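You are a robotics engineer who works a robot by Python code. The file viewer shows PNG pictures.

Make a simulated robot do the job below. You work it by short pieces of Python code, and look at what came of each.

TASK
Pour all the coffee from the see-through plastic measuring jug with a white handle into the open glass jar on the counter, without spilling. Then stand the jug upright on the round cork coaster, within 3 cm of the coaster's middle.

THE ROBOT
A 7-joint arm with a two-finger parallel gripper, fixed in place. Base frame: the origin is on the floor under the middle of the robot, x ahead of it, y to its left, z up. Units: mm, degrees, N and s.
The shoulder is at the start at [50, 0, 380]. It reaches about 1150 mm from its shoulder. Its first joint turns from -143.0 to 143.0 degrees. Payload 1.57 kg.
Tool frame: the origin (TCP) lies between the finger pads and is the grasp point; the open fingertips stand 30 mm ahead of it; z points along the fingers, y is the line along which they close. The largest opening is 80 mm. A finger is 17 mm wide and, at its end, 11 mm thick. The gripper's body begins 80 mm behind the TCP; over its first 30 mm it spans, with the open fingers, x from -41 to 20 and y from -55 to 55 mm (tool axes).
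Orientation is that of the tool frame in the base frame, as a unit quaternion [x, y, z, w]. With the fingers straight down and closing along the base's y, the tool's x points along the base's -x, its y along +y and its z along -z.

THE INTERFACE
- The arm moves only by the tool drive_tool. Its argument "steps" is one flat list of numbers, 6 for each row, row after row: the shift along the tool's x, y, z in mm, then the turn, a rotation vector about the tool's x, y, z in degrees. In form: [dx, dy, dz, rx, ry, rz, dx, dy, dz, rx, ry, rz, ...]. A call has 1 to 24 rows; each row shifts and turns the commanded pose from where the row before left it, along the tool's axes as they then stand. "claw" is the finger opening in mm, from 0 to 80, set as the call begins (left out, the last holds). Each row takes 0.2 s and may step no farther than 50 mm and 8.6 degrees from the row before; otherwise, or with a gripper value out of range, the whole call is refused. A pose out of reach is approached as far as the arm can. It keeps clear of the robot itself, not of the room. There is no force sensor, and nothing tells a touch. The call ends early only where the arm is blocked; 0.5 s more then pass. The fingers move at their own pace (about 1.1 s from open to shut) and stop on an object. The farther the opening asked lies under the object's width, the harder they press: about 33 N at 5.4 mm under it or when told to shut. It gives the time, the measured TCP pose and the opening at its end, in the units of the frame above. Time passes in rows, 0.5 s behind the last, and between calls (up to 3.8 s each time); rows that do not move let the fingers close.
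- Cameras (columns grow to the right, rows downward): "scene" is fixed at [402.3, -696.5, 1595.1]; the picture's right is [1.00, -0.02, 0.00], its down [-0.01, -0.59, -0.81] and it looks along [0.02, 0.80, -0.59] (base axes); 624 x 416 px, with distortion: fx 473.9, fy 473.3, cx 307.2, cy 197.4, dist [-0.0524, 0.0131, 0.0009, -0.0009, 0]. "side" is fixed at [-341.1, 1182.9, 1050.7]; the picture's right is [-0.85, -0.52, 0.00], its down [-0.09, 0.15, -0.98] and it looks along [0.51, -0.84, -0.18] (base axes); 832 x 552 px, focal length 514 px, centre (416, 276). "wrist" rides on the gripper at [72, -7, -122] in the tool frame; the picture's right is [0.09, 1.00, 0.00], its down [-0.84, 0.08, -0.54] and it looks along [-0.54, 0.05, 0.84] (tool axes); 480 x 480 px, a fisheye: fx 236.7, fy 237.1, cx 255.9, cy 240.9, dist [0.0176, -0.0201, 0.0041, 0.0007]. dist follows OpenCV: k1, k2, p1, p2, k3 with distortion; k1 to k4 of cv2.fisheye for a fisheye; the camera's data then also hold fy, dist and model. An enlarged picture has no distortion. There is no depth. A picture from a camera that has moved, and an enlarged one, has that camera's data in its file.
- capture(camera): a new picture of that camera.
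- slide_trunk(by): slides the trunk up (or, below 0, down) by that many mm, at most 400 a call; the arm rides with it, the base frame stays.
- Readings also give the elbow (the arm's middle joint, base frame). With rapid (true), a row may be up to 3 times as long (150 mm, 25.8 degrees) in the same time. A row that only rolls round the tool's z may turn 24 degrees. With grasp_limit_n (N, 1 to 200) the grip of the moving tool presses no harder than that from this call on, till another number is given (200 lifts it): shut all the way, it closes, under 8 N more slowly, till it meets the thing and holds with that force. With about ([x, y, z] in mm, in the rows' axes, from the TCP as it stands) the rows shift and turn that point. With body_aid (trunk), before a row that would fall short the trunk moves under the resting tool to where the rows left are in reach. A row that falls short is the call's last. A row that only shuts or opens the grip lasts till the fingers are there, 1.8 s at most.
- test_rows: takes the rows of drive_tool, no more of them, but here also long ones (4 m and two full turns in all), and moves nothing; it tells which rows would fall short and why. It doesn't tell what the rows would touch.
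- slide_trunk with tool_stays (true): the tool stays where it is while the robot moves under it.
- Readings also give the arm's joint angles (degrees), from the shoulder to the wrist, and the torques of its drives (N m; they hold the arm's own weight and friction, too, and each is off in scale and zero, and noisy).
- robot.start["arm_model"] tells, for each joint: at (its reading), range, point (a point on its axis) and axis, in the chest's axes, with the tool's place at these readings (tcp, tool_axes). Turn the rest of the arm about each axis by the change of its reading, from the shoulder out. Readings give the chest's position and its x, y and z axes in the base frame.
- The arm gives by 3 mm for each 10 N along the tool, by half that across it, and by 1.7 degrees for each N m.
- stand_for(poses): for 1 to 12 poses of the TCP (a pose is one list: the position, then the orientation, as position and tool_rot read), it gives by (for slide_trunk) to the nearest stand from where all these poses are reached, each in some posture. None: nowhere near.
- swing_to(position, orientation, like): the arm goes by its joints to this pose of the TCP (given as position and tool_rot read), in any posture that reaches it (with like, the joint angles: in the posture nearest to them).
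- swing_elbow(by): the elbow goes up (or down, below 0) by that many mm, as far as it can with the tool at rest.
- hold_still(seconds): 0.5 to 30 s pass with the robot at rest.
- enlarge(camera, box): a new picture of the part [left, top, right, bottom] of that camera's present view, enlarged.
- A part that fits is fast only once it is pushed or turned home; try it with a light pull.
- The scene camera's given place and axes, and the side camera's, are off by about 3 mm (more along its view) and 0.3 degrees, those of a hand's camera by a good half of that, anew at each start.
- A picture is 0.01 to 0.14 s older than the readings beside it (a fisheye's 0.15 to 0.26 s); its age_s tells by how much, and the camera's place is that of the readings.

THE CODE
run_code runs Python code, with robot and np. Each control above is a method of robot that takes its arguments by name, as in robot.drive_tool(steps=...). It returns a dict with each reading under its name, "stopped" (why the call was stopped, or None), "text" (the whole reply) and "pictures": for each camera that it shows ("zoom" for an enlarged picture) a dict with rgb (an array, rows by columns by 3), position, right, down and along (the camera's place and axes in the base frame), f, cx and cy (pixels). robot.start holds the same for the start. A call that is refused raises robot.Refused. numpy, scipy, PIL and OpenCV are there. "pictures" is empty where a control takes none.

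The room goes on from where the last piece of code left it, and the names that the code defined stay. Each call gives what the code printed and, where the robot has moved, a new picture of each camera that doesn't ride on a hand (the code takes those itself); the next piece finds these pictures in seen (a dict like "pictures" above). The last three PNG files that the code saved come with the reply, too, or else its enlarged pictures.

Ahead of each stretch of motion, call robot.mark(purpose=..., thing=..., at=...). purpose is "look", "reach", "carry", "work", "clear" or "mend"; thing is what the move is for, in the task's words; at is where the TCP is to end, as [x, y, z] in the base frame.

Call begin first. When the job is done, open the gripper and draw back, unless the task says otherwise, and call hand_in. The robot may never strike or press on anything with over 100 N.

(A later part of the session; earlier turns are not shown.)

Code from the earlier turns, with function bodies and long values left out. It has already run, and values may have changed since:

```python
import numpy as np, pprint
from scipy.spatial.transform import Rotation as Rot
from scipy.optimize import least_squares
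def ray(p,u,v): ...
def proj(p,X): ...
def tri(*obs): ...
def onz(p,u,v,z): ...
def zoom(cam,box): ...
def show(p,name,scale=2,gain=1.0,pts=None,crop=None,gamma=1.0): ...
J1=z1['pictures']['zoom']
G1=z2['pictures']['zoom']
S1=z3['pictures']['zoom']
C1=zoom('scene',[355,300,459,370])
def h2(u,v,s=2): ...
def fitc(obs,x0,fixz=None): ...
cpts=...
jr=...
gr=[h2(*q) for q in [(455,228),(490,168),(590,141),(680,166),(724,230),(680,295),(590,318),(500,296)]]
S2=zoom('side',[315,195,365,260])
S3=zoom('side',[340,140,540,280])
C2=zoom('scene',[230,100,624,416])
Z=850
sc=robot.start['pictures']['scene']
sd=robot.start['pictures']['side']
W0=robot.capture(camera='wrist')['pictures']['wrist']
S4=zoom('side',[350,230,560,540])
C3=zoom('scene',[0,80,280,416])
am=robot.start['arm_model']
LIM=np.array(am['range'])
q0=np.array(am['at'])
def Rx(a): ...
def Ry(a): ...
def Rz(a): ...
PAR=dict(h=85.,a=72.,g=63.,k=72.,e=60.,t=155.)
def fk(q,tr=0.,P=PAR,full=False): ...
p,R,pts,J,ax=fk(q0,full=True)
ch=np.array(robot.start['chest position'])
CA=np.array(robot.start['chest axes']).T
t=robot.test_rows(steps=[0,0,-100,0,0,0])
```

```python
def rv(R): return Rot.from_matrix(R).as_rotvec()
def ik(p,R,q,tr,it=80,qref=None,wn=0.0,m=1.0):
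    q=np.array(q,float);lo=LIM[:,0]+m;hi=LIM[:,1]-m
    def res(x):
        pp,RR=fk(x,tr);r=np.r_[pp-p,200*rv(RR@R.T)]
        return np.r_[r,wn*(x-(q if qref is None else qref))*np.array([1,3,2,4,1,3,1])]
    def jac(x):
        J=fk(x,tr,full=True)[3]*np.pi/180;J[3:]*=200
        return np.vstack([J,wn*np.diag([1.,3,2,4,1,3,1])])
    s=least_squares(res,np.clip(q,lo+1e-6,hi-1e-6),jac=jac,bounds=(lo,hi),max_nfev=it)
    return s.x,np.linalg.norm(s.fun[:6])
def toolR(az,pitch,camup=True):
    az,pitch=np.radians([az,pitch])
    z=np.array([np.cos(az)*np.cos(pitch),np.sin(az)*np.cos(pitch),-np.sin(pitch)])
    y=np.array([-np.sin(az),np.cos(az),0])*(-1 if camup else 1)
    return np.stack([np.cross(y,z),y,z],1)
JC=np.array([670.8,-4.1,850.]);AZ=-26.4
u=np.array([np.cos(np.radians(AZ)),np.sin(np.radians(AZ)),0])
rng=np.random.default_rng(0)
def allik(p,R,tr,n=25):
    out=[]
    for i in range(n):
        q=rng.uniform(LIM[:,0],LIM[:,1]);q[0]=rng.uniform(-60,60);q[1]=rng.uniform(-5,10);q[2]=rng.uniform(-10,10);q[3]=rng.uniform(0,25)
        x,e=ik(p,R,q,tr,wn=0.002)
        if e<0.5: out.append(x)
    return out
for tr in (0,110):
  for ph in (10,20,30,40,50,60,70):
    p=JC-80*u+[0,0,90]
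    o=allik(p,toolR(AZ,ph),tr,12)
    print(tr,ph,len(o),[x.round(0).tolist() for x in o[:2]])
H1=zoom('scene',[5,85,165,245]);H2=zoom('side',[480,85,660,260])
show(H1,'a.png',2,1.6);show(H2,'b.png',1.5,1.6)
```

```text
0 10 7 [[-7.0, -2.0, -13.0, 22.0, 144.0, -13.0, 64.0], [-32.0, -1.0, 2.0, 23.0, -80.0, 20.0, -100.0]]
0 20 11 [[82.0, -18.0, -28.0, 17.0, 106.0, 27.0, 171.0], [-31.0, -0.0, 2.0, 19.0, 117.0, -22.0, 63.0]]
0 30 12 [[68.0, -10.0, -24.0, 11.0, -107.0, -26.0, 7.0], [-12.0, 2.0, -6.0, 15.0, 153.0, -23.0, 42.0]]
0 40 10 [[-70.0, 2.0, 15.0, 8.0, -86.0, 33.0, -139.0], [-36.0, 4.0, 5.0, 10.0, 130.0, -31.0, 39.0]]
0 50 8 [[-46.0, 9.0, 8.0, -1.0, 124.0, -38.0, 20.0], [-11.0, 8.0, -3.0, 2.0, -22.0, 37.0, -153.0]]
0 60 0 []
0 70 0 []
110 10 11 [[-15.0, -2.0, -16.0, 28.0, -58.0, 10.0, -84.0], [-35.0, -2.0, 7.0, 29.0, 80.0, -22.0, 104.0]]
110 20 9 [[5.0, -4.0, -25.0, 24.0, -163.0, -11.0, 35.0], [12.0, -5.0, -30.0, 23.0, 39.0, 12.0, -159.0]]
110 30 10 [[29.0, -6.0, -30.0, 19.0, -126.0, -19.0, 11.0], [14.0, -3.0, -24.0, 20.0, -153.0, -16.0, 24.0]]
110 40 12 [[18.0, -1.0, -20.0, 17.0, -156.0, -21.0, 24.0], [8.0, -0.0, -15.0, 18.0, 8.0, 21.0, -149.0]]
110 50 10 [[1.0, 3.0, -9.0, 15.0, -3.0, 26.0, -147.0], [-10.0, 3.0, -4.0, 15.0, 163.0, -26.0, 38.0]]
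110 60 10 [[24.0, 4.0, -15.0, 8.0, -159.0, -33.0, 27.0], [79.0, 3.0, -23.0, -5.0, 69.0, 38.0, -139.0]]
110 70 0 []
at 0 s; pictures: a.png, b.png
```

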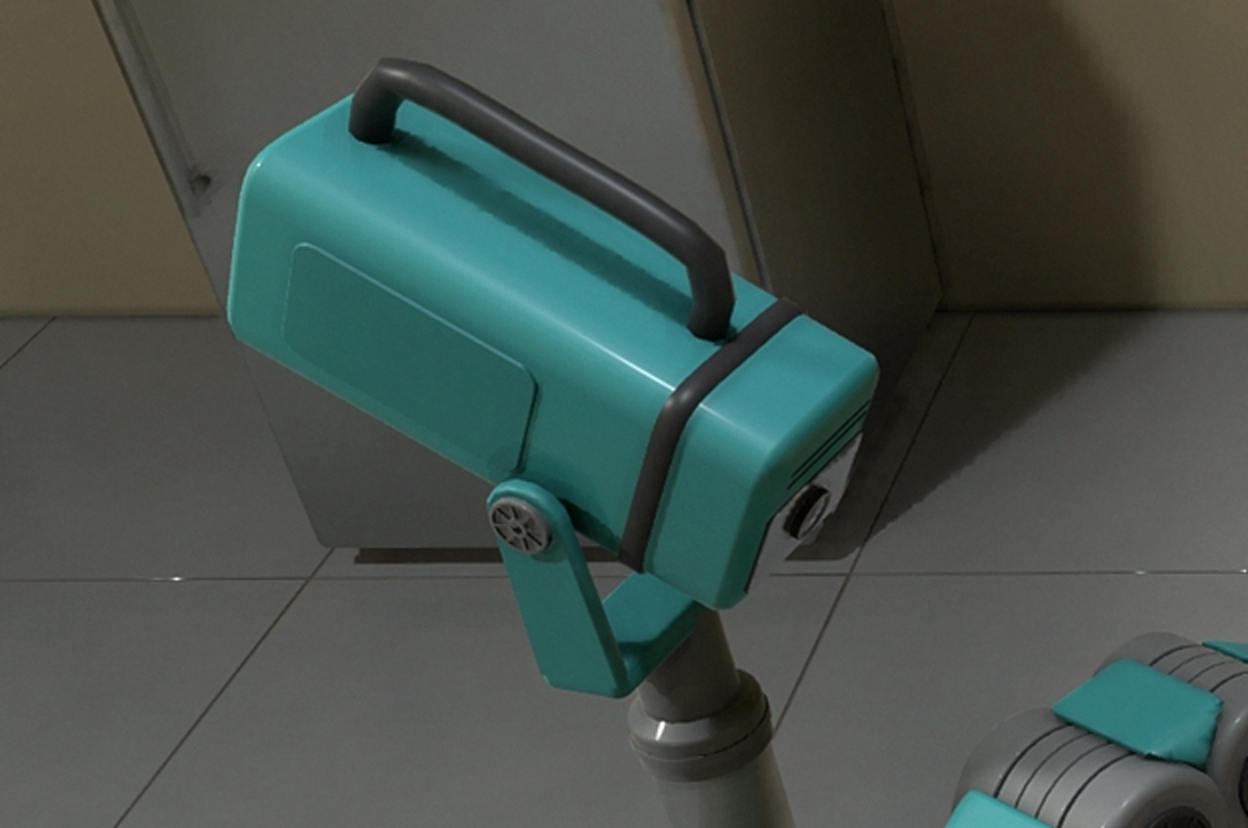

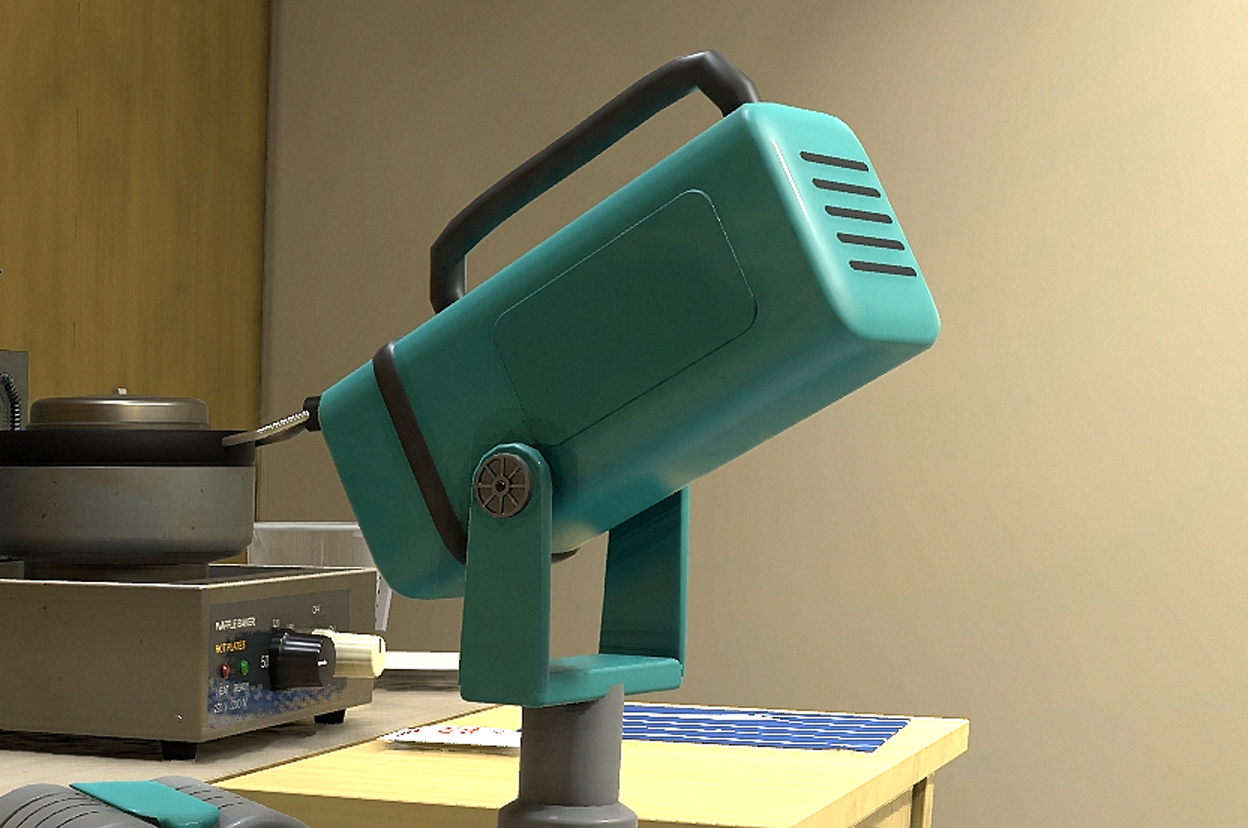

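```python
hf=tri((H1,*h2(711,330)),(H2,*h2(447,305,1.5)));hr=tri((H1,*h2(372,135)),(H2,*h2(742,112,1.5)))
print(hf,hr)
print('mast',tri((H1,*h2(698,715)),(H2,*h2(571,815,1.5))))
print('front top left corner',tri((H1,*h2(875,360)),(H2,*h2(322,395,1.5))))
print('rear bottom right',tri((H1,*h2(232,330)),(H2,*h2(938,338,1.5))))
print('rear top right',tri((H1,*h2(252,160)),(H2,*h2(848,122,1.5))))
print('front bottom right',tri((H1,*h2(725,606)),(H2,*h2(455,597,1.5))))
J2=zoom('scene',[385,218,425,268]);show(J2,'a.png',2,2.2)
# handle profile: intersect rays with the handle's plane / near side plane
tt=np.array([-u[1],u[0],0])
def onplane(p,uv,P0,n):
    o,d=ray(p,*uv);return o+d*((P0-o)@n)/(d@n)
for uv in [(462,243),(385,225),(345,238),(326,262),(324,355),(331,428),(344,428),(339,340),(343,250)]:
    X=onplane(J1,h2(*uv),JC-8*tt,tt)-JC;print(uv,round(-X@u,1),round(X[2]+850,1))
for X in ([605.1,30.1,894.2],[600.4,30.8,925],[597.3,33,960.6],[627.9,20.4,980.2],[728.2,-32.4,986]):
    X=np.array(X)-JC;print(round(-X@u,1),round(X@tt,1),X[2]+850)
B1=zoom('scene',[270,0,430,210]);show(B1,'b.png',2,1.8)
print({k:v for k,v in J2.items() if k!='rgb'})
```

```text
(array([  23.8,  124.2, 1120. ]), [0.7, 0.7]) (array([-106.1,  168.6, 1184.8]), [2.5, 2.5])
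mast (array([-47.6, 152.9, 903.3]), [2.8, 2.8])
front top left corner (array([  66.9,  163.6, 1081.4]), [2.7, 2.7])
rear bottom right (array([-185. ,  163. , 1099.6]), [0.9, 0.9])
rear top right (array([-143.9,  152.1, 1181.6]), [0.7, 0.7])
front bottom right (array([ 10.3, 113.1, 994.5]), [7.3, 7.3])
(462, 243) 47.3 979.5
(385, 225) 66.3 978.4
(345, 238) 75.4 970.8
(326, 262) 79.2 961.6
(324, 355) 76.4 931.7
(331, 428) 71.9 908.3
(344, 428) 68.6 909.6
(339, 340) 73.2 938.0
(343, 250) 75.5 966.9
74.1 1.4 894.2
78.6 -0.0 925.0
82.3 0.6 960.6
49.3 2.9 980.2
-64.0 0.2 986.0
{'position': array([ 402.3, -696.5, 1595.1]), 'right': array([ 1.  , -0.02,  0.  ]), 'down': array([-0.01, -0.59, -0.81]), 'along': array([ 0.02,  0.8 , -0.59]), 'f': 3899.3, 'cx': -495.8, 'cy': -170.1, 'age_s': 0.103}
at 0 s; pictures: a.png, b.png
```

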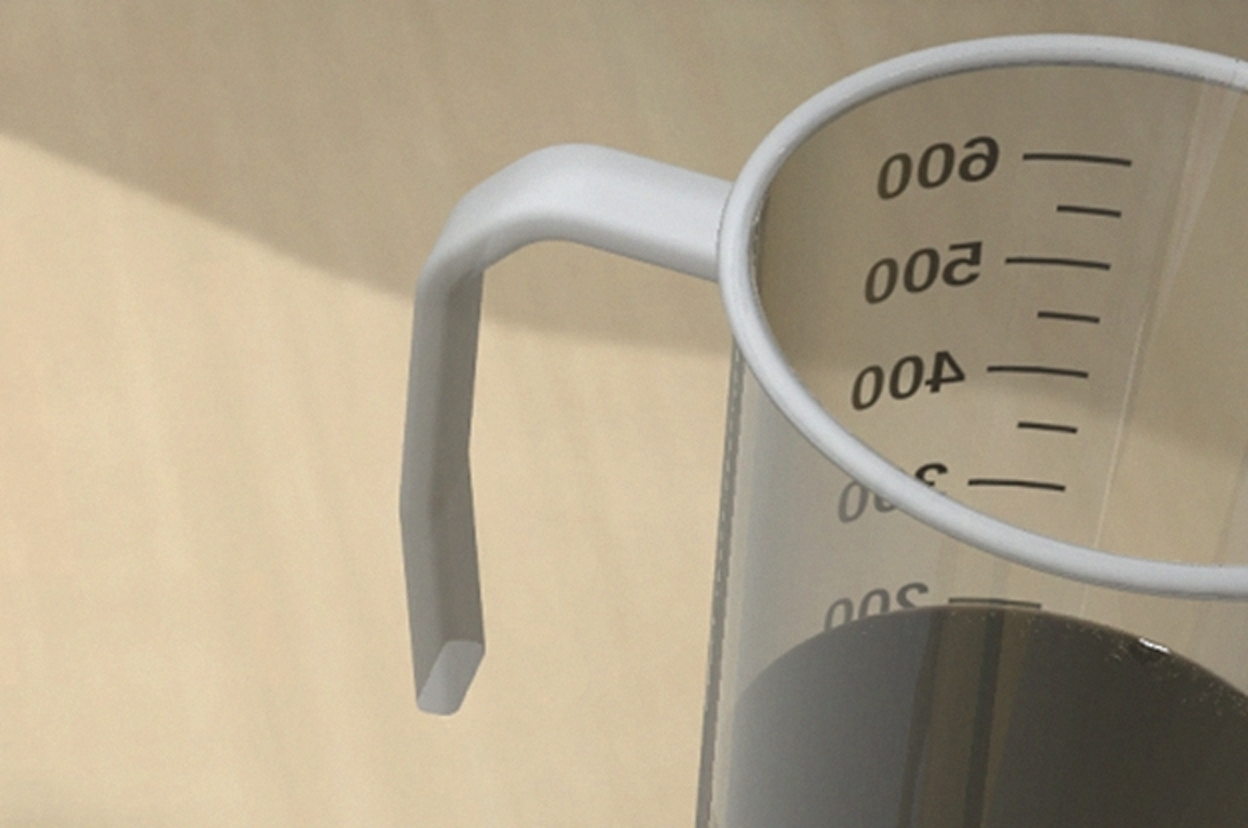

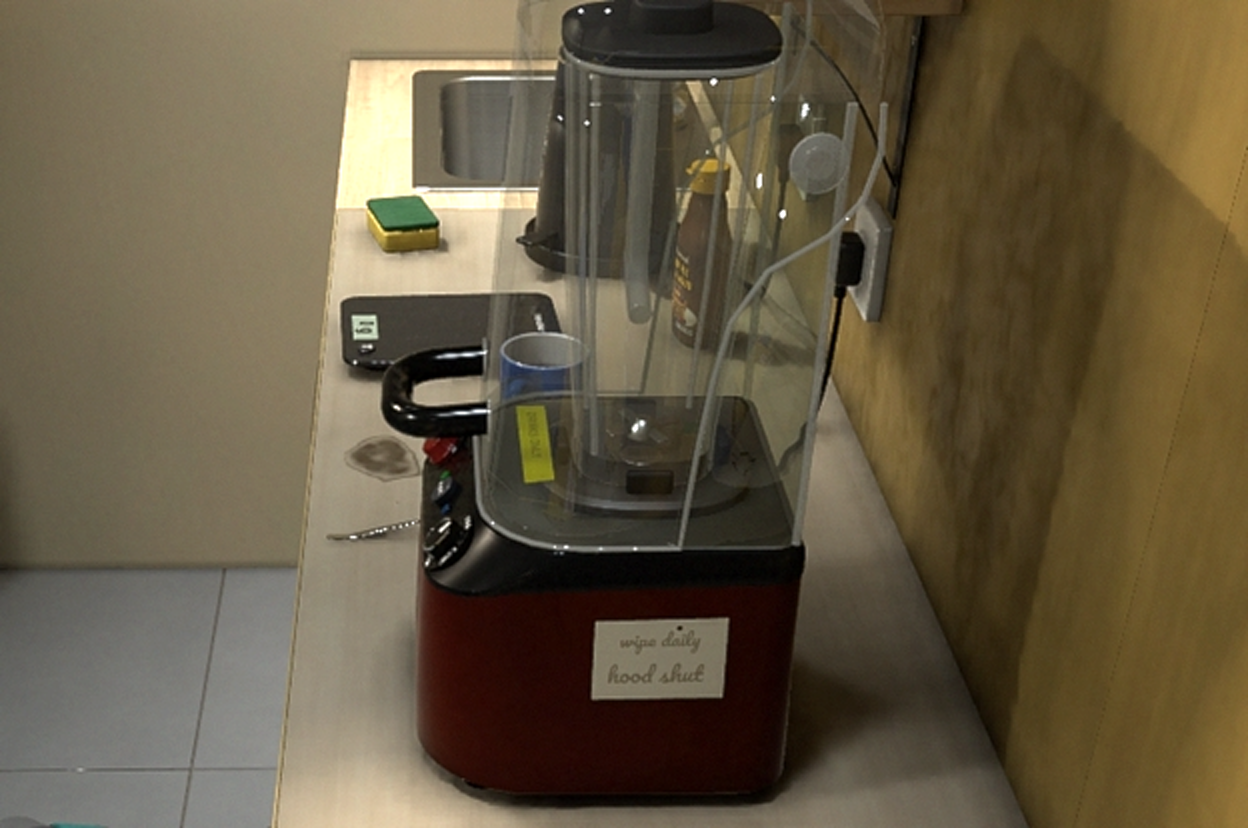

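```python
for a,b in [((451,677),(679,557)),((435,480),(684,419)),((450,277),(685,262))]:
    X,e=tri((J2,*h2(*a)),(S2,*h2(*b,1.5)));Y=X-JC;print(X,e,round(-Y@u,1),round(Y@tt,1))
    Y=onplane(J2,h2(*a),JC,tt)-JC;print('   plane',round(-Y@u,1),round(Y[2]+850,1))
print([ (lambda Y:(round(-Y@u,1),round(Y@tt,1)))(onz(J2,*h2(*a),895)-JC) for a in [(418,708),(452,714),(483,645),(450,642)]])
def sdbox(P,lo,hi):
    lo=np.array(lo,float);hi=np.array(hi,float);d=np.maximum(lo-P,P-hi)
    return np.linalg.norm(np.maximum(d,0),axis=-1)+np.minimum(d.max(-1),0)
def sdcyl(P,c,r,z0,z1):
    d=np.stack([np.hypot(P[...,0]-c[0],P[...,1]-c[1])-r,np.maximum(z0-P[...,2],P[...,2]-z1)],-1)
    return np.linalg.norm(np.maximum(d,0),axis=-1)+np.minimum(d.max(-1),0)
hx=np.array([23.8+106.1,124.2-168.6,1120-1184.8]);hx/=np.linalg.norm(hx);hy=np.cross([0,0,1],hx);hy/=np.linalg.norm(hy);hz=np.cross(hx,hy)
HR=np.stack([hx,hy,hz],1);HO=np.array([23.8,124.2,1120])
print((np.array([[66.9,163.6,1081.4],[-185,163,1099.6],[-143.9,152.1,1181.6],[10.3,113.1,994.5]])-HO)@HR)
def obst(P,tr,jug=True):
    D={}
    D['counter']=sdbox(P,[303,-2000,815],[900,2000,850]);D['cab']=sdbox(P,[322,-2000,0],[900,2000,850])
    D['cabh']=np.minimum(sdbox(P,[290,380,590],[330,440,790]),sdbox(P,[290,-130,590],[330,-20,790]))
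    D['cart']=sdbox(P,[-200,-900,0],[297,-243,846]);D['wall']=800-P[...,0]
    D['jar']=np.minimum(sdcyl(P,(396,1),43,850,984),sdcyl(P,(352,-22),15,860,955));D['lid']=sdcyl(P,(423,110),36,850,867)
    D['blender']=np.minimum(sdbox(P,[395,270,850],[660,520,1420]),sdbox(P,[360,320,1075],[440,450,1120]))
    D['waffle']=np.minimum.reduce([sdbox(P,[305,-600,850],[740,-323,975]),sdbox(P,[645,-600,850],[740,-323,1280]),sdbox(P,[370,-570,850],[650,-340,1110]),sdbox(P,[170,-490,1050],[400,-420,1150])])
    Q=P-[0,0,tr]
    D['head']=sdbox((Q-HO)@HR,[-190,-58,-118],[66,58,5]);D['hh']=sdbox((Q-HO)@HR,[-165,-12,0],[12,12,45])
    D['mast']=np.minimum(sdcyl(Q,(-47,153),28,380,1000),sdcyl(Q,(-47,153),68,945,1050))
    D['base']=sdbox(Q,[-130,-170,0],[150,200,385])
    if jug: D['jug']=sdcyl(P,JC[:2],50,850,988)
    return D
HAND=np.array([[0,45,22,10],[0,-45,22,10],[0,47,-10,11],[0,-47,-10,11],[0,48,-45,12],[0,-48,-45,12],[-12,32,-95,30],[-12,-32,-95,30],[-5,0,-130,42],[72,-7,-126,24],[50,-4,-145,18]],float)
RAD=np.array([0,0,66,66,66,66,62,62,62,62,52,52,50,50,44])
def spheres(q,tr,gap=80):
    p,R,pts,_,_=fk(q,tr,full=True)
    H=HAND.copy();H[:6,1]-=np.sign(H[:6,1])*(80-gap)/2
    return np.vstack([pts[2:15],p+H[:,:3]@R.T]),np.r_[RAD[2:],H[:,3]]
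def clear(q,tr,gap=80,jug=True):
    P,r=spheres(q,tr,gap);D=obst(P,tr,jug);return {k:round(float((v-r).min())) for k,v in D.items()}
def low(q,tr,gap=80,jug=True,n=3): return sorted(clear(q,tr,gap,jug).items(),key=lambda kv:kv[1])[:n]
print(low(q0,0,n=5))
def graspR(beta,roll=6,camup=True):
    # jug frame: u spout dir, tt tangential, z up
    R=toolR(AZ+90,beta,camup)
    return Rot.from_rotvec(-np.radians(roll)*tt).as_matrix()@R
for tr in (0,60,110):
  for b in (0,10,20,30):
    o=allik(JC-80*u+[0,0,92],graspR(b),tr,16)
    o.sort(key=lambda q:-low(q,tr,28,False)[0][1])
    print(tr,b,len(o),[(x.round(0).tolist(),low(x,tr,28,False,2)) for x in o[:2]])
```

```text
[605.3  29.7 894.2] [0.0, 0.0] 73.7 1.2
   plane 73.5 895.2
[600.3  32.7 925.8] [0.1, 0.1] 79.5 1.6
   plane 79.2 927.1
[598.7  32.4 960.5] [0.6, 0.6] 80.8 0.6
   plane 81.0 960.3
[(np.float64(75.8), np.float64(-7.0)), (np.float64(71.5), np.float64(-6.2)), (np.float64(71.5), np.float64(7.7)), (np.float64(75.6), np.float64(6.5))]
[[  41.83   51.22  -22.94]
 [-181.31  -30.82 -108.14]
 [-177.96  -27.84  -15.88]
 [  45.27  -14.87 -117.41]]
[('cab', 11), ('counter', 34), ('cabh', 67), ('mast', 73), ('base', 84)]
0 0 14 [([28.0, 5.0, 2.0, 19.0, -95.0, -31.0, -96.0], [('counter', 39), ('cab', 40)]), ([38.0, 5.0, -4.0, 19.0, -82.0, -33.0, -96.0], [('counter', 39), ('cab', 40)])]
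0 10 12 [([27.0, 6.0, 3.0, 16.0, -105.0, -31.0, -86.0], [('counter', 53), ('cab', 63)]), ([18.0, 6.0, 8.0, 15.0, -115.0, -30.0, -84.0], [('counter', 50), ('cab', 60)])]
0 20 14 [([24.0, 6.0, 3.0, 12.0, -115.0, -32.0, -76.0], [('counter', 58), ('jar', 64)]), ([15.0, 6.0, 7.0, 12.0, 56.0, 32.0, 106.0], [('counter', 55), ('cab', 64)])]
0 30 12 [([28.0, 8.0, -0.0, 8.0, 64.0, 35.0, 114.0], [('counter', 40), ('jar', 47)]), ([31.0, 8.0, -1.0, 8.0, 67.0, 35.0, 114.0], [('counter', 39), ('jar', 46)])]
60 0 14 [([7.0, 4.0, 18.0, 20.0, -125.0, -26.0, -100.0], [('counter', 42), ('cab', 42)]), ([9.0, 4.0, 17.0, 20.0, 58.0, 26.0, 79.0], [('counter', 42), ('cab', 42)])]
60 10 12 [([9.0, 4.0, 15.0, 18.0, -129.0, -27.0, -91.0], [('counter', 63), ('cab', 63)]), ([18.0, 5.0, 9.0, 19.0, 63.0, 28.0, 85.0], [('counter', 63), ('cab', 63)])]
60 20 14 [([17.0, 5.0, 7.0, 16.0, 56.0, 29.0, 94.0], [('jar', 64), ('counter', 73)]), ([26.0, 5.0, 2.0, 16.0, -114.0, -31.0, -88.0], [('jar', 64), ('counter', 73)])]
60 30 12 [([12.0, 6.0, 8.0, 13.0, 44.0, 31.0, 104.0], [('jar', 63), ('counter', 69)]), ([1.0, 5.0, 13.0, 12.0, -148.0, -31.0, -73.0], [('jar', 63), ('counter', 69)])]
110 0 13 [([-1.0, 3.0, 27.0, 20.0, 39.0, 23.0, 79.0], [('counter', 42), ('cab', 42)]), ([17.0, 5.0, 14.0, 23.0, 66.0, 27.0, 68.0], [('counter', 42), ('cab', 42)])]
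110 10 13 [([12.0, 4.0, 15.0, 20.0, 52.0, 26.0, 80.0], [('counter', 63), ('cab', 63)]), ([21.0, 5.0, 8.0, 21.0, 66.0, 28.0, 76.0], [('counter', 63), ('cab', 63)])]
110 20 15 [([12.0, 4.0, 12.0, 19.0, -133.0, -27.0, -92.0], [('jar', 64), ('counter', 73)]), ([-11.0, 2.0, 24.0, 16.0, -163.0, -25.0, -80.0], [('jar', 64), ('counter', 73)])]
110 30 14 [([-7.0, 4.0, 18.0, 15.0, 19.0, 27.0, 104.0], [('jar', 63), ('counter', 69)]), ([5.0, 5.0, 12.0, 16.0, 33.0, 28.0, 99.0], [('jar', 63), ('counter', 69)])]
at 0 s; pictures: none, as the robot has not moved
```

```python
for uv in [(944,334),(885,365),(850,400),(830,440),(800,520),(735,700)]:
    Y=onplane(J1,h2(*uv),JC,tt)-JC;print(uv,round(Y@u,1),round(Y[2],1))
print('base',fitc([(J1,[h2(*q) for q in [(443,640),(470,700),(530,740),(610,757),(680,745),(725,710)]])],[670,-4,851,38],fixz=851))
print('liq',fitc([(J1,[h2(*q) for q in [(463,520),(500,575),(560,612),(650,631),(740,607),(779,550),(740,470),(670,423),(580,408),(500,425)]]),(S2,[h2(560,520,1.5),h2(560,488,1.5)])],[670,-4,898,40]))
# volume held against tilt
g=np.mgrid[-46:66:1.,-46:46:1.,2:136:1.].reshape(3,-1).T+.5
rin=36.5+(45.8-36.5)*g[:,2]/136
ang=np.abs(np.arctan2(g[:,1],g[:,0]));sp=17*np.clip((g[:,2]-106)/30,0,1)**1.5*np.clip(1-ang/0.42,0,1)
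g=g[np.hypot(g[:,0],g[:,1])<rin+sp]
zz=np.linspace(60,136,77);prof=np.stack([36.5+9.3*zz/136+17*np.clip((zz-106)/30,0,1)**1.5,zz],1)
print('V48',(g[:,2]<48).sum()/1000)
for th in range(45,100,5):
    a=np.radians(th);h=-g[:,0]*np.sin(a)+g[:,2]*np.cos(a);hp=-prof[:,0]*np.sin(a)+prof[:,1]*np.cos(a)
    print(th,round((h<hp.max()).sum()/1000),round((h<hp[-1]).sum()/1000))
```

```text
(944, 334) 64.1 136.1
(885, 365) 53.2 122.2
(850, 400) 47.6 108.7
(830, 440) 45.5 94.7
(800, 520) 43.3 66.9
(735, 700) 38.8 0.8
base (array([671.61,  -3.08, 851.  ,  37.19]), np.float64(1.0014606374368178))
liq (array([671.7 ,  -3.81, 899.99,  39.34]), np.float64(1.5106846468192168))
V48 211.108
45 352 352
50 290 289
55 228 217
60 169 145
65 119 83
70 78 36
75 45 7
80 20 0
85 5 0
90 8 0
95 19 0
at 0 s; pictures: none, as the robot has not moved
```

```python
from scipy.spatial.transform import Slerp
def T(p,R): M=np.eye(4);M[:3,:3]=R;M[:3,3]=p;return M
def jugR(psi,th): return Rz(np.radians(psi))@Ry(np.radians(th))
F0=T(JC,jugR(AZ,0));TIP=np.array([63.,0,136])
JAR=np.array([395.9,0.8,984.]);CO=np.array([597.8,-138.6,856.])
def jug_tip(tip,psi,th): R=jugR(psi,th);return T(np.array(tip)-R@TIP,R)
def uvec(psi): return np.array([np.cos(np.radians(psi)),np.sin(np.radians(psi)),0])
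def interp(A,B,n):
    s=Slerp([0,1],Rot.from_matrix([A[:3,:3],B[:3,:3]]))
    return [T(A[:3,3]+(B[:3,3]-A[:3,3])*f,s(f).as_matrix()) for f in np.linspace(0,1,n+1)[1:]]
def track(q,poses,tr,W=np.ones(7)):
    out=[];q=np.array(q,float);emax=0
    for M in poses:
        for it in range(25):
            p,R,_,J,_=fk(q,tr,full=True);e=np.r_[M[:3,3]-p,200*rv(M[:3,:3]@R.T)]
            if np.linalg.norm(e)<0.05:break
            J=J*np.pi/180;J[3:]*=200;J=J/W
            dq=J.T@np.linalg.solve(J@J.T+0.05*np.eye(6),e)/W;dq*=min(1,4/np.abs(dq).max())
            q=np.clip(q+dq,LIM[:,0],LIM[:,1])
        emax=max(emax,np.linalg.norm(e));out.append(q.copy())
    return np.array(out),emax
def job(beta,psi,psi2):
    Gp=T(JC-80*u+[0,0,93],graspR(beta,2.7));Gj=np.linalg.inv(F0)@Gp
    tip=JAR-11*uvec(psi)+[0,0,17]
    keys=[F0,T(JC+[0,0,130],jugR(AZ,0)),jug_tip(tip+[0,0,70]-20*uvec(psi),psi,20),jug_tip(tip,psi,50),jug_tip(tip,psi,80),jug_tip(tip,psi,107),jug_tip(tip+[20,0,110],psi,60),T(CO+[0,0,110],jugR(psi2,0)),T(CO,jugR(psi2,0))]
    P=[];idx=[]
    for a,b in zip(keys[:-1],keys[1:]): P+=[m@Gj for m in interp(a,b,8)];idx.append(len(P)-1)
    return Gp,P,idx
for tr in (0,110):
 for beta in (15,22):
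  for psi in (-26,-45,-60):
    Gp,P,idx=job(beta,psi,-50)
    qg,e=ik(Gp[:3,3],Gp[:3,:3],[24,5,3,15,-115,-31,-80],tr,wn=0.002)
    for W in (np.ones(7),np.array([1,3,2,4,1,3,1.])):
        Q,e=track(qg,P,tr,W)
        cl=min((low(q,tr,6,False,1)[0][::-1]+(i,) for i,q in enumerate(Q)))
        print(tr,beta,psi,'err',round(e,1),cl,'margin',np.minimum(Q-LIM[:,0],LIM[:,1]-Q).min(0).round(0),Q[idx[3]].round(0),Q[idx[4]].round(0))
```

```text
0 15 -26 err 148.3 (-97, 'cab', 63) margin [88. 10. 23.  0. 49.  0. 99.] [  20.    1.   12.   11. -104.  -39.   29.] [ 19.   5.  13.   9. -97. -38.  56.]
0 15 -26 err 22.9 (-70, 'counter', 10) margin [91. 20. 21.  1. 53.  0. 75.] [ 19.  16.  13. -11. -63. -37.  80.] [ 19.  17.  12.  -9. -66. -36.  97.]
0 15 -45 err 143.9 (-98, 'cab', 63) margin [96. 10. 28.  0. 50.  2. 99.] [  38.   -3.    7.   15. -101.  -35.   24.] [ 37.  -0.   8.  14. -97. -34.  47.]
0 15 -45 err 57.0 (-120, 'cart', 62) margin [26. 15.  9.  0. 53.  2. 93.] [113.  13. -14. -13. -27. -24.  63.] [115.  12. -18. -11. -25. -24.  79.]
0 15 -60 err 14.3 (-62, 'mast', 15) margin [99. 13. 30. 15. 51.  4. 93.] [  42.   -6.    5.   17. -103.  -31.   25.] [  42.   -4.    6.   17. -100.  -30.   46.]
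0 15 -60 err 97.0 (-76, 'counter', 10) margin [ 0. 19.  6.  0. 53.  3. 93.] [141.  10. -13. -16. -10. -20.  61.] [141.  10. -18. -15. -13. -20.  79.]
0 22 -26 err 57.4 (-85, 'cab', 63) margin [94. 13. 26.  0. 50.  0. 81.] [ 37.  16.   5.  -9. -52. -36.  73.] [ 39.  18.   2.  -9. -52. -33.  91.]
0 22 -26 err 40.7 (-113, 'cart', 63) margin [ 62.  15.  16.   0.  27.   0. 106.] [ -23.    1.   20.    3. -133.  -39.   42.] [   1.    6.   18.    5. -102.  -39.   63.]
0 22 -45 err 57.6 (-85, 'cab', 63) margin [96. 13. 27.  0. 50.  0. 65.] [ 31.  17.   9. -14. -68. -34.  87.] [ 31.  19.   9. -14. -67. -31. 107.]
0 22 -45 err 28.7 (-50, 'counter', 39) margin [96. 18. 25.  0. 50.  0. 65.] [ 28.  17.   9. -14. -69. -35.  87.] [ 27.  19.  11. -14. -69. -32. 107.]
0 22 -60 err 57.1 (-85, 'cab', 63) margin [97. 13. 27.  0. 50.  0. 54.] [ 41.  17.   5. -17. -77. -32.  97.] [ 42.  19.   6. -17. -76. -29. 118.]
0 22 -60 err 37.8 (-93, 'cart', 63) margin [ 74.  14.  24.   0.  41.   0. 106.] [  31.   -4.    7.   16. -111.  -31.   27.] [  32.   -3.    9.   16. -105.  -30.   45.]
110 15 -26 err 5.1 (6, 'mast', 15) margin [94. 15. 21. 13. 30.  0. 78.] [  34.   -2.   13.   20. -112.  -39.    4.] [  32.    1.   12.   18. -104.  -38.   29.]
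110 15 -26 err 0.8 (7, 'mast', 15) margin [95. 15. 21. 13. 33.  0. 78.] [  34.   -2.   13.   20. -112.  -39.    4.] [  32.    1.   12.   18. -104.  -38.   29.]
110 15 -45 err 0.0 (-28, 'mast', 15) margin [94. 11. 25. 11. 42.  4. 75.] [  46.   -6.    9.   24. -107.  -35.    2.] [  44.   -3.    8.   22. -101.  -34.   25.]
110 15 -45 err 0.0 (-25, 'mast', 15) margin [97. 11. 25. 11. 41.  5. 75.] [  42.   -6.   10.   23. -110.  -34.    3.] [  41.   -3.   10.   22. -104.  -33.   25.]
110 15 -60 err 0.0 (-55, 'mast', 15) margin [96.  8. 27.  9. 42.  7. 76.] [  44.   -9.    7.   25. -108.  -29.    5.] [  45.   -7.    9.   25. -104.  -29.   25.]
110 15 -60 err 0.0 (-47, 'mast', 15) margin [98.  9. 26.  9. 42.  7. 77.] [  41.   -9.    8.   25. -111.  -28.    6.] [  43.   -7.   10.   25. -106.  -28.   25.]
110 22 -26 err 45.5 (19, 'mast', 15) margin [101.  16.  18.  15.  10.   0.  84.] [  20.   -1.   16.   17. -120.  -39.    8.] [  19.    2.   17.   17. -112.  -38.   32.]
110 22 -26 err 44.3 (21, 'mast', 15) margin [103.  16.  15.  15.   0.   0.  84.] [  20.   -1.   17.   17. -121.  -39.    9.] [  19.    2.   17.   17. -112.  -38.   32.]
110 22 -45 err 0.0 (-17, 'mast', 15) margin [97. 12. 27. 13. 41.  1. 82.] [  42.   -4.    9.   22. -107.  -37.    3.] [  41.   -2.    9.   22. -101.  -36.   24.]
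110 22 -45 err 0.0 (-13, 'mast', 15) margin [100.  12.  25.  13.  40.   2.  82.] [  39.   -5.   10.   22. -110.  -36.    4.] [  38.   -2.   11.   22. -103.  -35.   24.]
110 22 -60 err 0.0 (-64, 'mast', 15) margin [98. 10. 26. 11. 41.  5. 83.] [  43.   -8.    7.   24. -108.  -31.    5.] [  43.   -5.   10.   24. -104.  -30.   23.]
110 22 -60 err 0.0 (-53, 'mast', 15) margin [99. 10. 26. 11. 40.  5. 83.] [  40.   -8.    8.   24. -111.  -30.    6.] [  42.   -5.   10.   24. -105.  -30.   23.]
at 0 s; pictures: none, as the robot has not moved
```

```python
import time
MS=np.array([1,3,2,4,1,3,1.])
def manifold(M,q,tr,n=40,step=4):
    # walk the self-motion both ways
    q,e=ik(M[:3,3],M[:3,:3],q,tr,wn=0.001,m=0.2)
    if e>0.5: return []
    out=[q]
    for sg in (1,-1):
        x=q.copy();prev=None
        for i in range(n):
            J=fk(x,tr,full=True)[3];J[3:]*=200;v=np.linalg.svd(J)[2][-1]
            v=v*(sg*np.sign(v[0]) if prev is None else np.sign(v@prev));prev=v
            Q,e=track(x+step*v,[M],tr);x=Q[0]
            if e>0.3 or (np.minimum(x-LIM[:,0],LIM[:,1]-x)<0.1).any():break
            out.append(x)
    return out
def score(q,tr,gap=6,jug=False):
    return min(low(q,tr,gap,jug,1)[0][1],3*(np.minimum(q-LIM[:,0],LIM[:,1]-q)*MS).min())
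t0=time.time()
for tr in (50,110):
 for beta in (3,15):
  Gp=T(JC-80*u+[0,0,93],graspR(beta,2.7));Gj=np.linalg.inv(F0)@Gp
  for psi in (-90,-70,-55,-40,-25,-10):
    s=''
    for th in (45,80,107):
        M=jug_tip(JAR-11*uvec(psi)+[0,0,17],psi,th)@Gj
        o=manifold(M,[35,-3,10,20,-110,-33,th-50],tr,n=20,step=6)
        if not o: s+=' | none';continue
        b=max(o,key=lambda q:score(q,tr));s+=f' | {score(b,tr):.0f} {low(b,tr,6,False,1)[0]} {b.round(0).astype(int).tolist()}'
    print(tr,beta,psi,s)
print(time.time()-t0)
```

```text
50 3 -90  | 8 ('head', 8) [133, -22, 19, 28, -94, -36, 2] | -6 ('head', -6) [125, -18, 5, 26, -74, -38, 34] | 4 ('head', 4) [117, -16, -1, 25, -68, -38, 55]
50 3 -70  | 3 ('head', 3) [-17, -14, -3, 27, -159, -9, 27] | 40 ('head', 40) [3, -12, 4, 23, -147, -14, 43] | 47 ('mast', 47) [12, -10, 9, 22, -145, -16, 61]
50 3 -55  | 53 ('mast', 58) [1, -15, 11, 27, -146, -14, -2] | 52 ('mast', 52) [7, -11, 12, 22, -144, -18, 30] | 54 ('mast', 54) [10, -8, 14, 19, -142, -20, 53]
50 3 -40  | 42 ('mast', 42) [11, -13, 20, 25, -148, -20, -11] | 57 ('mast', 57) [6, -9, 17, 20, -143, -24, 25] | 66 ('mast', 66) [8, -5, 17, 17, -138, -26, 49]
50 3 -25  | 45 ('mast', 45) [12, -10, 25, 22, -147, -27, -16] | 66 ('mast', 66) [3, -6, 20, 16, -139, -30, 22] | 66 ('cart', 70) [-7, -3, 21, 12, -142, -31, 51]
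50 3 -10  | 38 ('cart', 43) [10, -7, 26, 19, -141, -35, -19] | 36 ('cart', 36) [-20, -5, 25, 11, -150, -35, 28] | 12 ('waffle', 41) [-40, -3, 25, 3, -156, -38, 59]
50 15 -90  | -23 ('head', -23) [107, -19, 2, 26, -82, -39, -3] | 0 ('head', 0) [-3, -11, 0, 22, -160, -13, 61] | 45 ('mast', 48) [9, -11, 6, 23, -149, -11, 67]
50 15 -70  | 20 ('head', 20) [-9, -12, 2, 24, -155, -15, 18] | 54 ('mast', 54) [6, -10, 9, 21, -143, -18, 35] | 53 ('mast', 53) [9, -9, 15, 21, -144, -17, 52]
50 15 -55  | 51 ('mast', 55) [3, -12, 11, 24, -147, -21, -1] | 58 ('mast', 58) [5, -8, 15, 19, -143, -23, 27] | 62 ('mast', 62) [6, -6, 18, 18, -141, -23, 47]
50 15 -40  | 51 ('mast', 51) [8, -10, 17, 21, -146, -27, -10] | 66 ('mast', 66) [4, -6, 18, 17, -139, -29, 23] | 76 ('mast', 76) [11, -2, 18, 15, -126, -30, 43]
50 15 -25  | 53 ('mast', 59) [6, -8, 21, 18, -145, -33, -13] | 46 ('cart', 52) [-15, -5, 22, 12, -148, -34, 28] | 42 ('cart', 46) [-24, -3, 25, 8, -148, -34, 54]
50 15 -10  | 14 ('cart', 21) [-17, -7, 26, 13, -157, -37, -8] | none | none
110 3 -90  | -36 ('mast', -36) [-3, -16, -35, 28, -89, -15, 11] | 9 ('head', 9) [127, -21, 10, 29, -85, -38, 25] | 15 ('head', 15) [107, -18, -4, 29, -73, -37, 45]
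110 3 -70  | 13 ('head', 13) [-22, -16, -5, 31, -149, -5, 19] | 52 ('head', 52) [3, -14, 7, 28, -146, -10, 36] | 42 ('mast', 43) [11, -12, 14, 26, -150, -12, 56]
110 3 -55  | 39 ('mast', 39) [11, -16, 18, 31, -148, -11, -10] | 44 ('mast', 44) [10, -12, 17, 26, -147, -15, 24] | 47 ('mast', 47) [12, -10, 19, 23, -148, -17, 47]
110 3 -40  | 20 ('mast', 20) [24, -14, 28, 29, -154, -19, -17] | 46 ('mast', 46) [12, -10, 22, 24, -147, -22, 17] | 57 ('mast', 57) [12, -7, 21, 21, -141, -24, 40]
110 3 -25  | 30 ('mast', 30) [26, -10, 30, 26, -150, -27, -24] | 57 ('mast', 57) [9, -7, 24, 20, -145, -28, 14] | 72 ('mast', 72) [9, -3, 22, 17, -136, -30, 38]
110 3 -10  | 39 ('mast', 50) [23, -6, 28, 23, -144, -35, -29] | 47 ('cart', 63) [-5, -5, 27, 16, -148, -34, 17] | 35 ('waffle', 43) [-20, -3, 28, 11, -152, -35, 47]
110 15 -90  | 0 ('head', 0) [111, -22, 6, 30, -90, -39, -10] | 11 ('head', 11) [-5, -13, 0, 27, -157, -9, 56] | 45 ('mast', 45) [9, -13, 10, 27, -149, -8, 60]
110 15 -70  | 34 ('head', 34) [-8, -14, 3, 28, -151, -12, 10] | 50 ('mast', 50) [6, -12, 13, 26, -147, -15, 29] | 44 ('mast', 44) [13, -10, 19, 25, -145, -15, 44]
110 15 -55  | 42 ('mast', 42) [10, -13, 15, 27, -147, -18, -9] | 49 ('mast', 49) [10, -10, 19, 24, -145, -21, 20] | 54 ('mast', 54) [11, -8, 22, 22, -144, -21, 39]
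110 15 -40  | 38 ('mast', 38) [15, -11, 22, 25, -150, -25, -16] | 57 ('mast', 57) [8, -7, 22, 21, -144, -27, 16] | 70 ('mast', 70) [25, -3, 17, 20, -119, -31, 30]
110 15 -25  | 46 ('mast', 48) [16, -8, 24, 22, -149, -32, -22] | 55 ('mast', 70) [-1, -5, 25, 17, -146, -33, 17] | 55 ('waffle', 56) [-9, -3, 27, 14, -145, -33, 42]
110 15 -10  | 20 ('cart', 53) [-1, -7, 29, 18, -157, -37, -18] | 13 ('cart', 40) [-29, -6, 29, 11, -160, -37, 25] | 7 ('waffle', 21) [-44, -5, 31, 6, -161, -38, 51]
13.967353820800781
at 0 s; pictures: none, as the robot has not moved
```

```python
for tr in (0,25):
 for beta in (12,18):
  Gp=T(JC-80*u+[0,0,93],graspR(beta,2.7));Gj=np.linalg.inv(F0)@Gp
  for psi in (-65,-55,-45):
    s=''
    for th in (45,80,107):
        M=jug_tip(JAR-11*uvec(psi)+[0,0,17],psi,th)@Gj
        o=manifold(M,[5,-8,14,20,-140,-25,th-50],tr,n=20,step=6)
        if not o: s+=' | none';continue
        b=max(o,key=lambda q:score(q,tr));s+=f' | {score(b,tr):.0f} {low(b,tr,6,False,1)[0]} {b.round(0).astype(int).tolist()}'
    print(tr,beta,psi,s)
def job(beta,psi,psi2):
    Gp=T(JC-80*u+[0,0,93],graspR(beta,2.7));Gj=np.linalg.inv(F0)@Gp
    tip=JAR-11*uvec(psi)+[0,0,17]
    keys=[F0,T(JC+[-20,10,110],jugR(AZ,0)),jug_tip([520,20,1110],psi,20),jug_tip(tip+[20,0,60],psi,40),jug_tip(tip,psi,50),jug_tip(tip,psi,80),jug_tip(tip,psi,107),jug_tip(tip+[30,-10,60],psi,70),jug_tip([580,-100,1120],psi2,20),T(CO+[0,0,60],jugR(psi2,0)),T(CO,jugR(psi2,0))]
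    P=[];idx=[]
    for a,b in zip(keys[:-1],keys[1:]): P+=[m@Gj for m in interp(a,b,6)];idx.append(len(P)-1)
    return Gp,P,idx
for tr in (0,50):
  Gp,P,idx=job(15,-50,-50)
  o=manifold(Gp,[24,5,3,15,-115,-31,-80],tr,n=20,step=12);o.sort(key=lambda q:q[0])
  for qg in o:
    if not -40<qg[0]<40: continue
    s=''
    for W in (np.ones(7),MS):
        Q,e=track(qg,P,tr,W)
        cl=min((low(q,tr,6,False,1)[0][::-1]+(i,) for i,q in enumerate(Q)))
        s+=f' | e{e:.0f} {cl} {np.minimum(Q-LIM[:,0],LIM[:,1]-Q).min(0).round(0)[[1,3,4,5]]} {Q[idx[3]].round(0)}'
    print(tr,qg.round(0),low(qg,tr,28,False,1),s)
```

```text
0 12 -65  | 23 ('head', 23) [-8, -11, 4, 21, -155, -18, 18] | 58 ('mast', 58) [5, -8, 8, 17, -142, -21, 39] | 61 ('mast', 62) [5, -7, 12, 16, -144, -21, 60]
0 12 -55  | 58 ('mast', 58) [2, -11, 8, 21, -145, -22, 4] | 63 ('mast', 64) [2, -7, 12, 16, -143, -24, 36] | 68 ('mast', 68) [5, -5, 14, 15, -138, -25, 56]
0 12 -45  | 57 ('mast', 58) [2, -10, 13, 20, -145, -25, -1] | 68 ('mast', 68) [2, -5, 14, 14, -138, -28, 32] | 78 ('mast', 78) [15, -2, 14, 13, -122, -30, 52]
0 18 -65  | 41 ('head', 41) [-3, -10, 4, 19, -150, -22, 14] | 63 ('mast', 63) [3, -7, 10, 16, -143, -23, 38] | 64 ('mast', 64) [6, -6, 14, 16, -139, -22, 55]
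0 18 -55  | 59 ('mast', 59) [2, -9, 9, 19, -144, -25, 5] | 67 ('mast', 67) [3, -6, 12, 15, -139, -27, 34] | 72 ('mast', 72) [4, -4, 16, 14, -135, -26, 53]
0 18 -45  | 60 ('mast', 60) [4, -8, 12, 17, -142, -29, -1] | 73 ('mast', 73) [0, -4, 15, 13, -136, -31, 33] | 73 ('cart', 73) [4, -1, 17, 12, -127, -31, 53]
25 12 -65  | 26 ('head', 26) [-7, -12, 4, 23, -154, -16, 15] | 55 ('mast', 55) [6, -9, 9, 20, -142, -20, 36] | 58 ('mast', 58) [7, -8, 14, 19, -144, -20, 56]
25 12 -55  | 54 ('mast', 57) [2, -12, 10, 23, -146, -20, 1] | 61 ('mast', 61) [3, -8, 13, 18, -144, -23, 32] | 64 ('mast', 64) [6, -6, 16, 17, -140, -23, 52]
25 12 -45  | 54 ('mast', 54) [4, -11, 14, 21, -146, -24, -4] | 64 ('mast', 64) [3, -7, 15, 17, -140, -27, 28] | 73 ('mast', 73) [19, -3, 14, 15, -120, -30, 46]
25 18 -65  | 39 ('head', 39) [-2, -11, 5, 21, -149, -20, 11] | 60 ('mast', 60) [4, -8, 11, 18, -143, -22, 35] | 62 ('mast', 62) [4, -7, 16, 18, -143, -21, 53]
25 18 -55  | 56 ('mast', 56) [3, -10, 9, 21, -145, -24, 1] | 63 ('mast', 63) [4, -7, 13, 17, -140, -26, 30] | 68 ('mast', 68) [2, -5, 18, 16, -141, -25, 50]
25 18 -45  | 56 ('mast', 56) [5, -9, 13, 19, -144, -28, -4] | 69 ('mast', 69) [1, -5, 16, 15, -139, -29, 29] | 77 ('mast', 78) [12, -2, 16, 14, -123, -30, 46]
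0 [ -23.    4.   24.    8. -161.  -31.  -65.] [('counter', 14)]  | e0 (-30, 'counter', 5) [15. 15.  5.  1.] [   8.   -9.   10.   19. -138.  -26.    4.] | e0 (-28, 'counter', 5) [14. 16.  0.  2.] [ -12.  -10.   12.   18. -158.  -23.   14.]
0 [ -15.    5.   21.    9. -153.  -30.  -67.] [('counter', 22)]  | e0 (-30, 'counter', 5) [15. 15. 13.  1.] [   8.   -9.   10.   19. -138.  -26.    4.] | e0 (-24, 'counter', 5) [14. 16.  0.  2.] [  -5.  -10.   12.   18. -151.  -24.   10.]
0 [  -7.    5.   18.   11. -145.  -30.  -69.] [('counter', 30)]  | e0 (-30, 'counter', 5) [15. 15. 16.  2.] [   8.   -9.   10.   19. -138.  -26.    4.] | e0 (-17, 'counter', 5) [15. 17.  7.  2.] [   2.   -9.   11.   18. -144.  -26.    6.]
0 [   1.    6.   15.   12. -137.  -30.  -71.] [('counter', 38)]  | e0 (-29, 'counter', 5) [15. 15. 18.  2.] [   9.   -9.   10.   19. -137.  -27.    3.] | e0 (-8, 'counter', 5) [15. 18. 16.  3.] [  10.   -9.   10.   19. -136.  -27.    3.]
0 [   8.    6.   12.   12. -128.  -31.  -73.] [('counter', 45)]  | e0 (-10, 'counter', 5) [16. 17. 28.  3.] [  20.   -8.    9.   19. -127.  -29.   -1.] | e0 (0, 'counter', 5) [16. 18. 26.  3.] [  18.   -8.    9.   19. -129.  -28.   -0.]
0 [  16.    6.    8.   13. -120.  -31.  -75.] [('counter', 50)]  | e0 (2, 'counter', 5) [16. 18. 37.  3.] [  28.   -8.    8.   19. -120.  -30.   -4.] | e0 (6, 'counter', 5) [16. 18. 35.  4.] [  25.   -8.    8.   19. -122.  -30.   -3.]
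0 [  23.    6.    4.   14. -112.  -32.  -77.] [('counter', 53)]  | e0 (-1, 'head', 12) [16. 18. 45.  4.] [  35.   -8.    7.   19. -114.  -32.   -6.] | e0 (1, 'head', 12) [16. 18. 44.  4.] [  33.   -8.    7.   19. -116.  -31.   -5.]
0 [  31.    6.   -0.   14. -103.  -33.  -78.] [('counter', 54)]  | e0 (-14, 'head', 13) [16. 17. 52.  4.] [  43.   -8.    6.   20. -108.  -34.   -7.] | e0 (-12, 'head', 13) [16. 18. 53.  4.] [  40.   -8.    6.   19. -110.  -33.   -7.]
0 [ 38.   6.  -4.  14. -95. -33. -78.] [('counter', 53)]  | e0 (-28, 'mast', 23) [16. 17. 60.  3.] [  50.   -8.    5.   20. -102.  -36.   -9.] | e0 (-24, 'head', 14) [16. 17. 61.  4.] [  48.   -8.    5.   20. -103.  -35.   -8.]
50 [ -12.    3.   23.   13. -156.  -28.  -74.] [('counter', 58)]  | e0 (46, 'waffle', 59) [13. 15.  2.  6.] [   5.  -11.   14.   22. -146.  -23.    0.] | e0 (46, 'waffle', 59) [13. 15.  0.  6.] [   3.  -11.   14.   22. -148.  -23.    1.]
50 [  -5.    4.   20.   14. -147.  -28.  -77.] [('jar', 65)]  | e0 (46, 'mast', 23) [13. 15. 11.  6.] [  11.  -11.   13.   22. -139.  -24.   -4.] | e0 (47, 'mast', 23) [13. 15.  7.  6.] [  10.  -11.   13.   22. -141.  -24.   -3.]
50 [   2.    5.   16.   15. -139.  -28.  -79.] [('jar', 65)]  | e0 (35, 'head', 11) [14. 15. 19.  6.] [  18.  -10.   12.   22. -133.  -26.   -7.] | e0 (40, 'mast', 23) [14. 15. 16.  6.] [  16.  -10.   12.   22. -135.  -26.   -6.]
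50 [   9.    5.   13.   16. -130.  -29.  -82.] [('jar', 65)]  | e0 (17, 'head', 11) [14. 14. 27.  6.] [  25.  -10.   11.   23. -127.  -28.  -10.] | e0 (23, 'head', 11) [14. 14. 25.  6.] [  23.  -10.   11.   23. -129.  -27.   -9.]
50 [  16.    5.    9.   16. -122.  -29.  -84.] [('jar', 65)]  | e0 (0, 'head', 11) [14. 14. 35.  6.] [  32.  -10.    9.   23. -121.  -29.  -13.] | e0 (5, 'head', 11) [14. 14. 34.  6.] [  29.  -10.   10.   23. -123.  -29.  -12.]
50 [  23.    5.    4.   17. -113.  -30.  -86.] [('jar', 65)]  | e0 (-15, 'head', 11) [14. 14. 43.  6.] [  39.  -10.    8.   23. -115.  -31.  -15.] | e0 (-12, 'head', 11) [14. 14. 43.  6.] [  36.  -10.    9.   23. -118.  -31.  -14.]
50 [  30.    5.    0.   17. -105.  -32.  -88.] [('jar', 65)]  | e0 (-26, 'head', 11) [14. 14. 51.  5.] [  45.  -10.    7.   23. -110.  -33.  -17.] | e0 (-25, 'head', 11) [14. 14. 51.  5.] [  43.  -10.    7.   23. -112.  -32.  -16.]
50 [ 37.   5.  -4.  17. -96. -33. -89.] [('jar', 59)]  | e0 (-42, 'mast', 18) [14. 14. 59.  4.] [  52.  -10.    6.   23. -105.  -35.  -18.] | e0 (-35, 'mast', 16) [14. 14. 57.  4.] [  49.  -10.    6.   23. -107.  -34.  -17.]
at 0 s; pictures: none, as the robot has not moved
```

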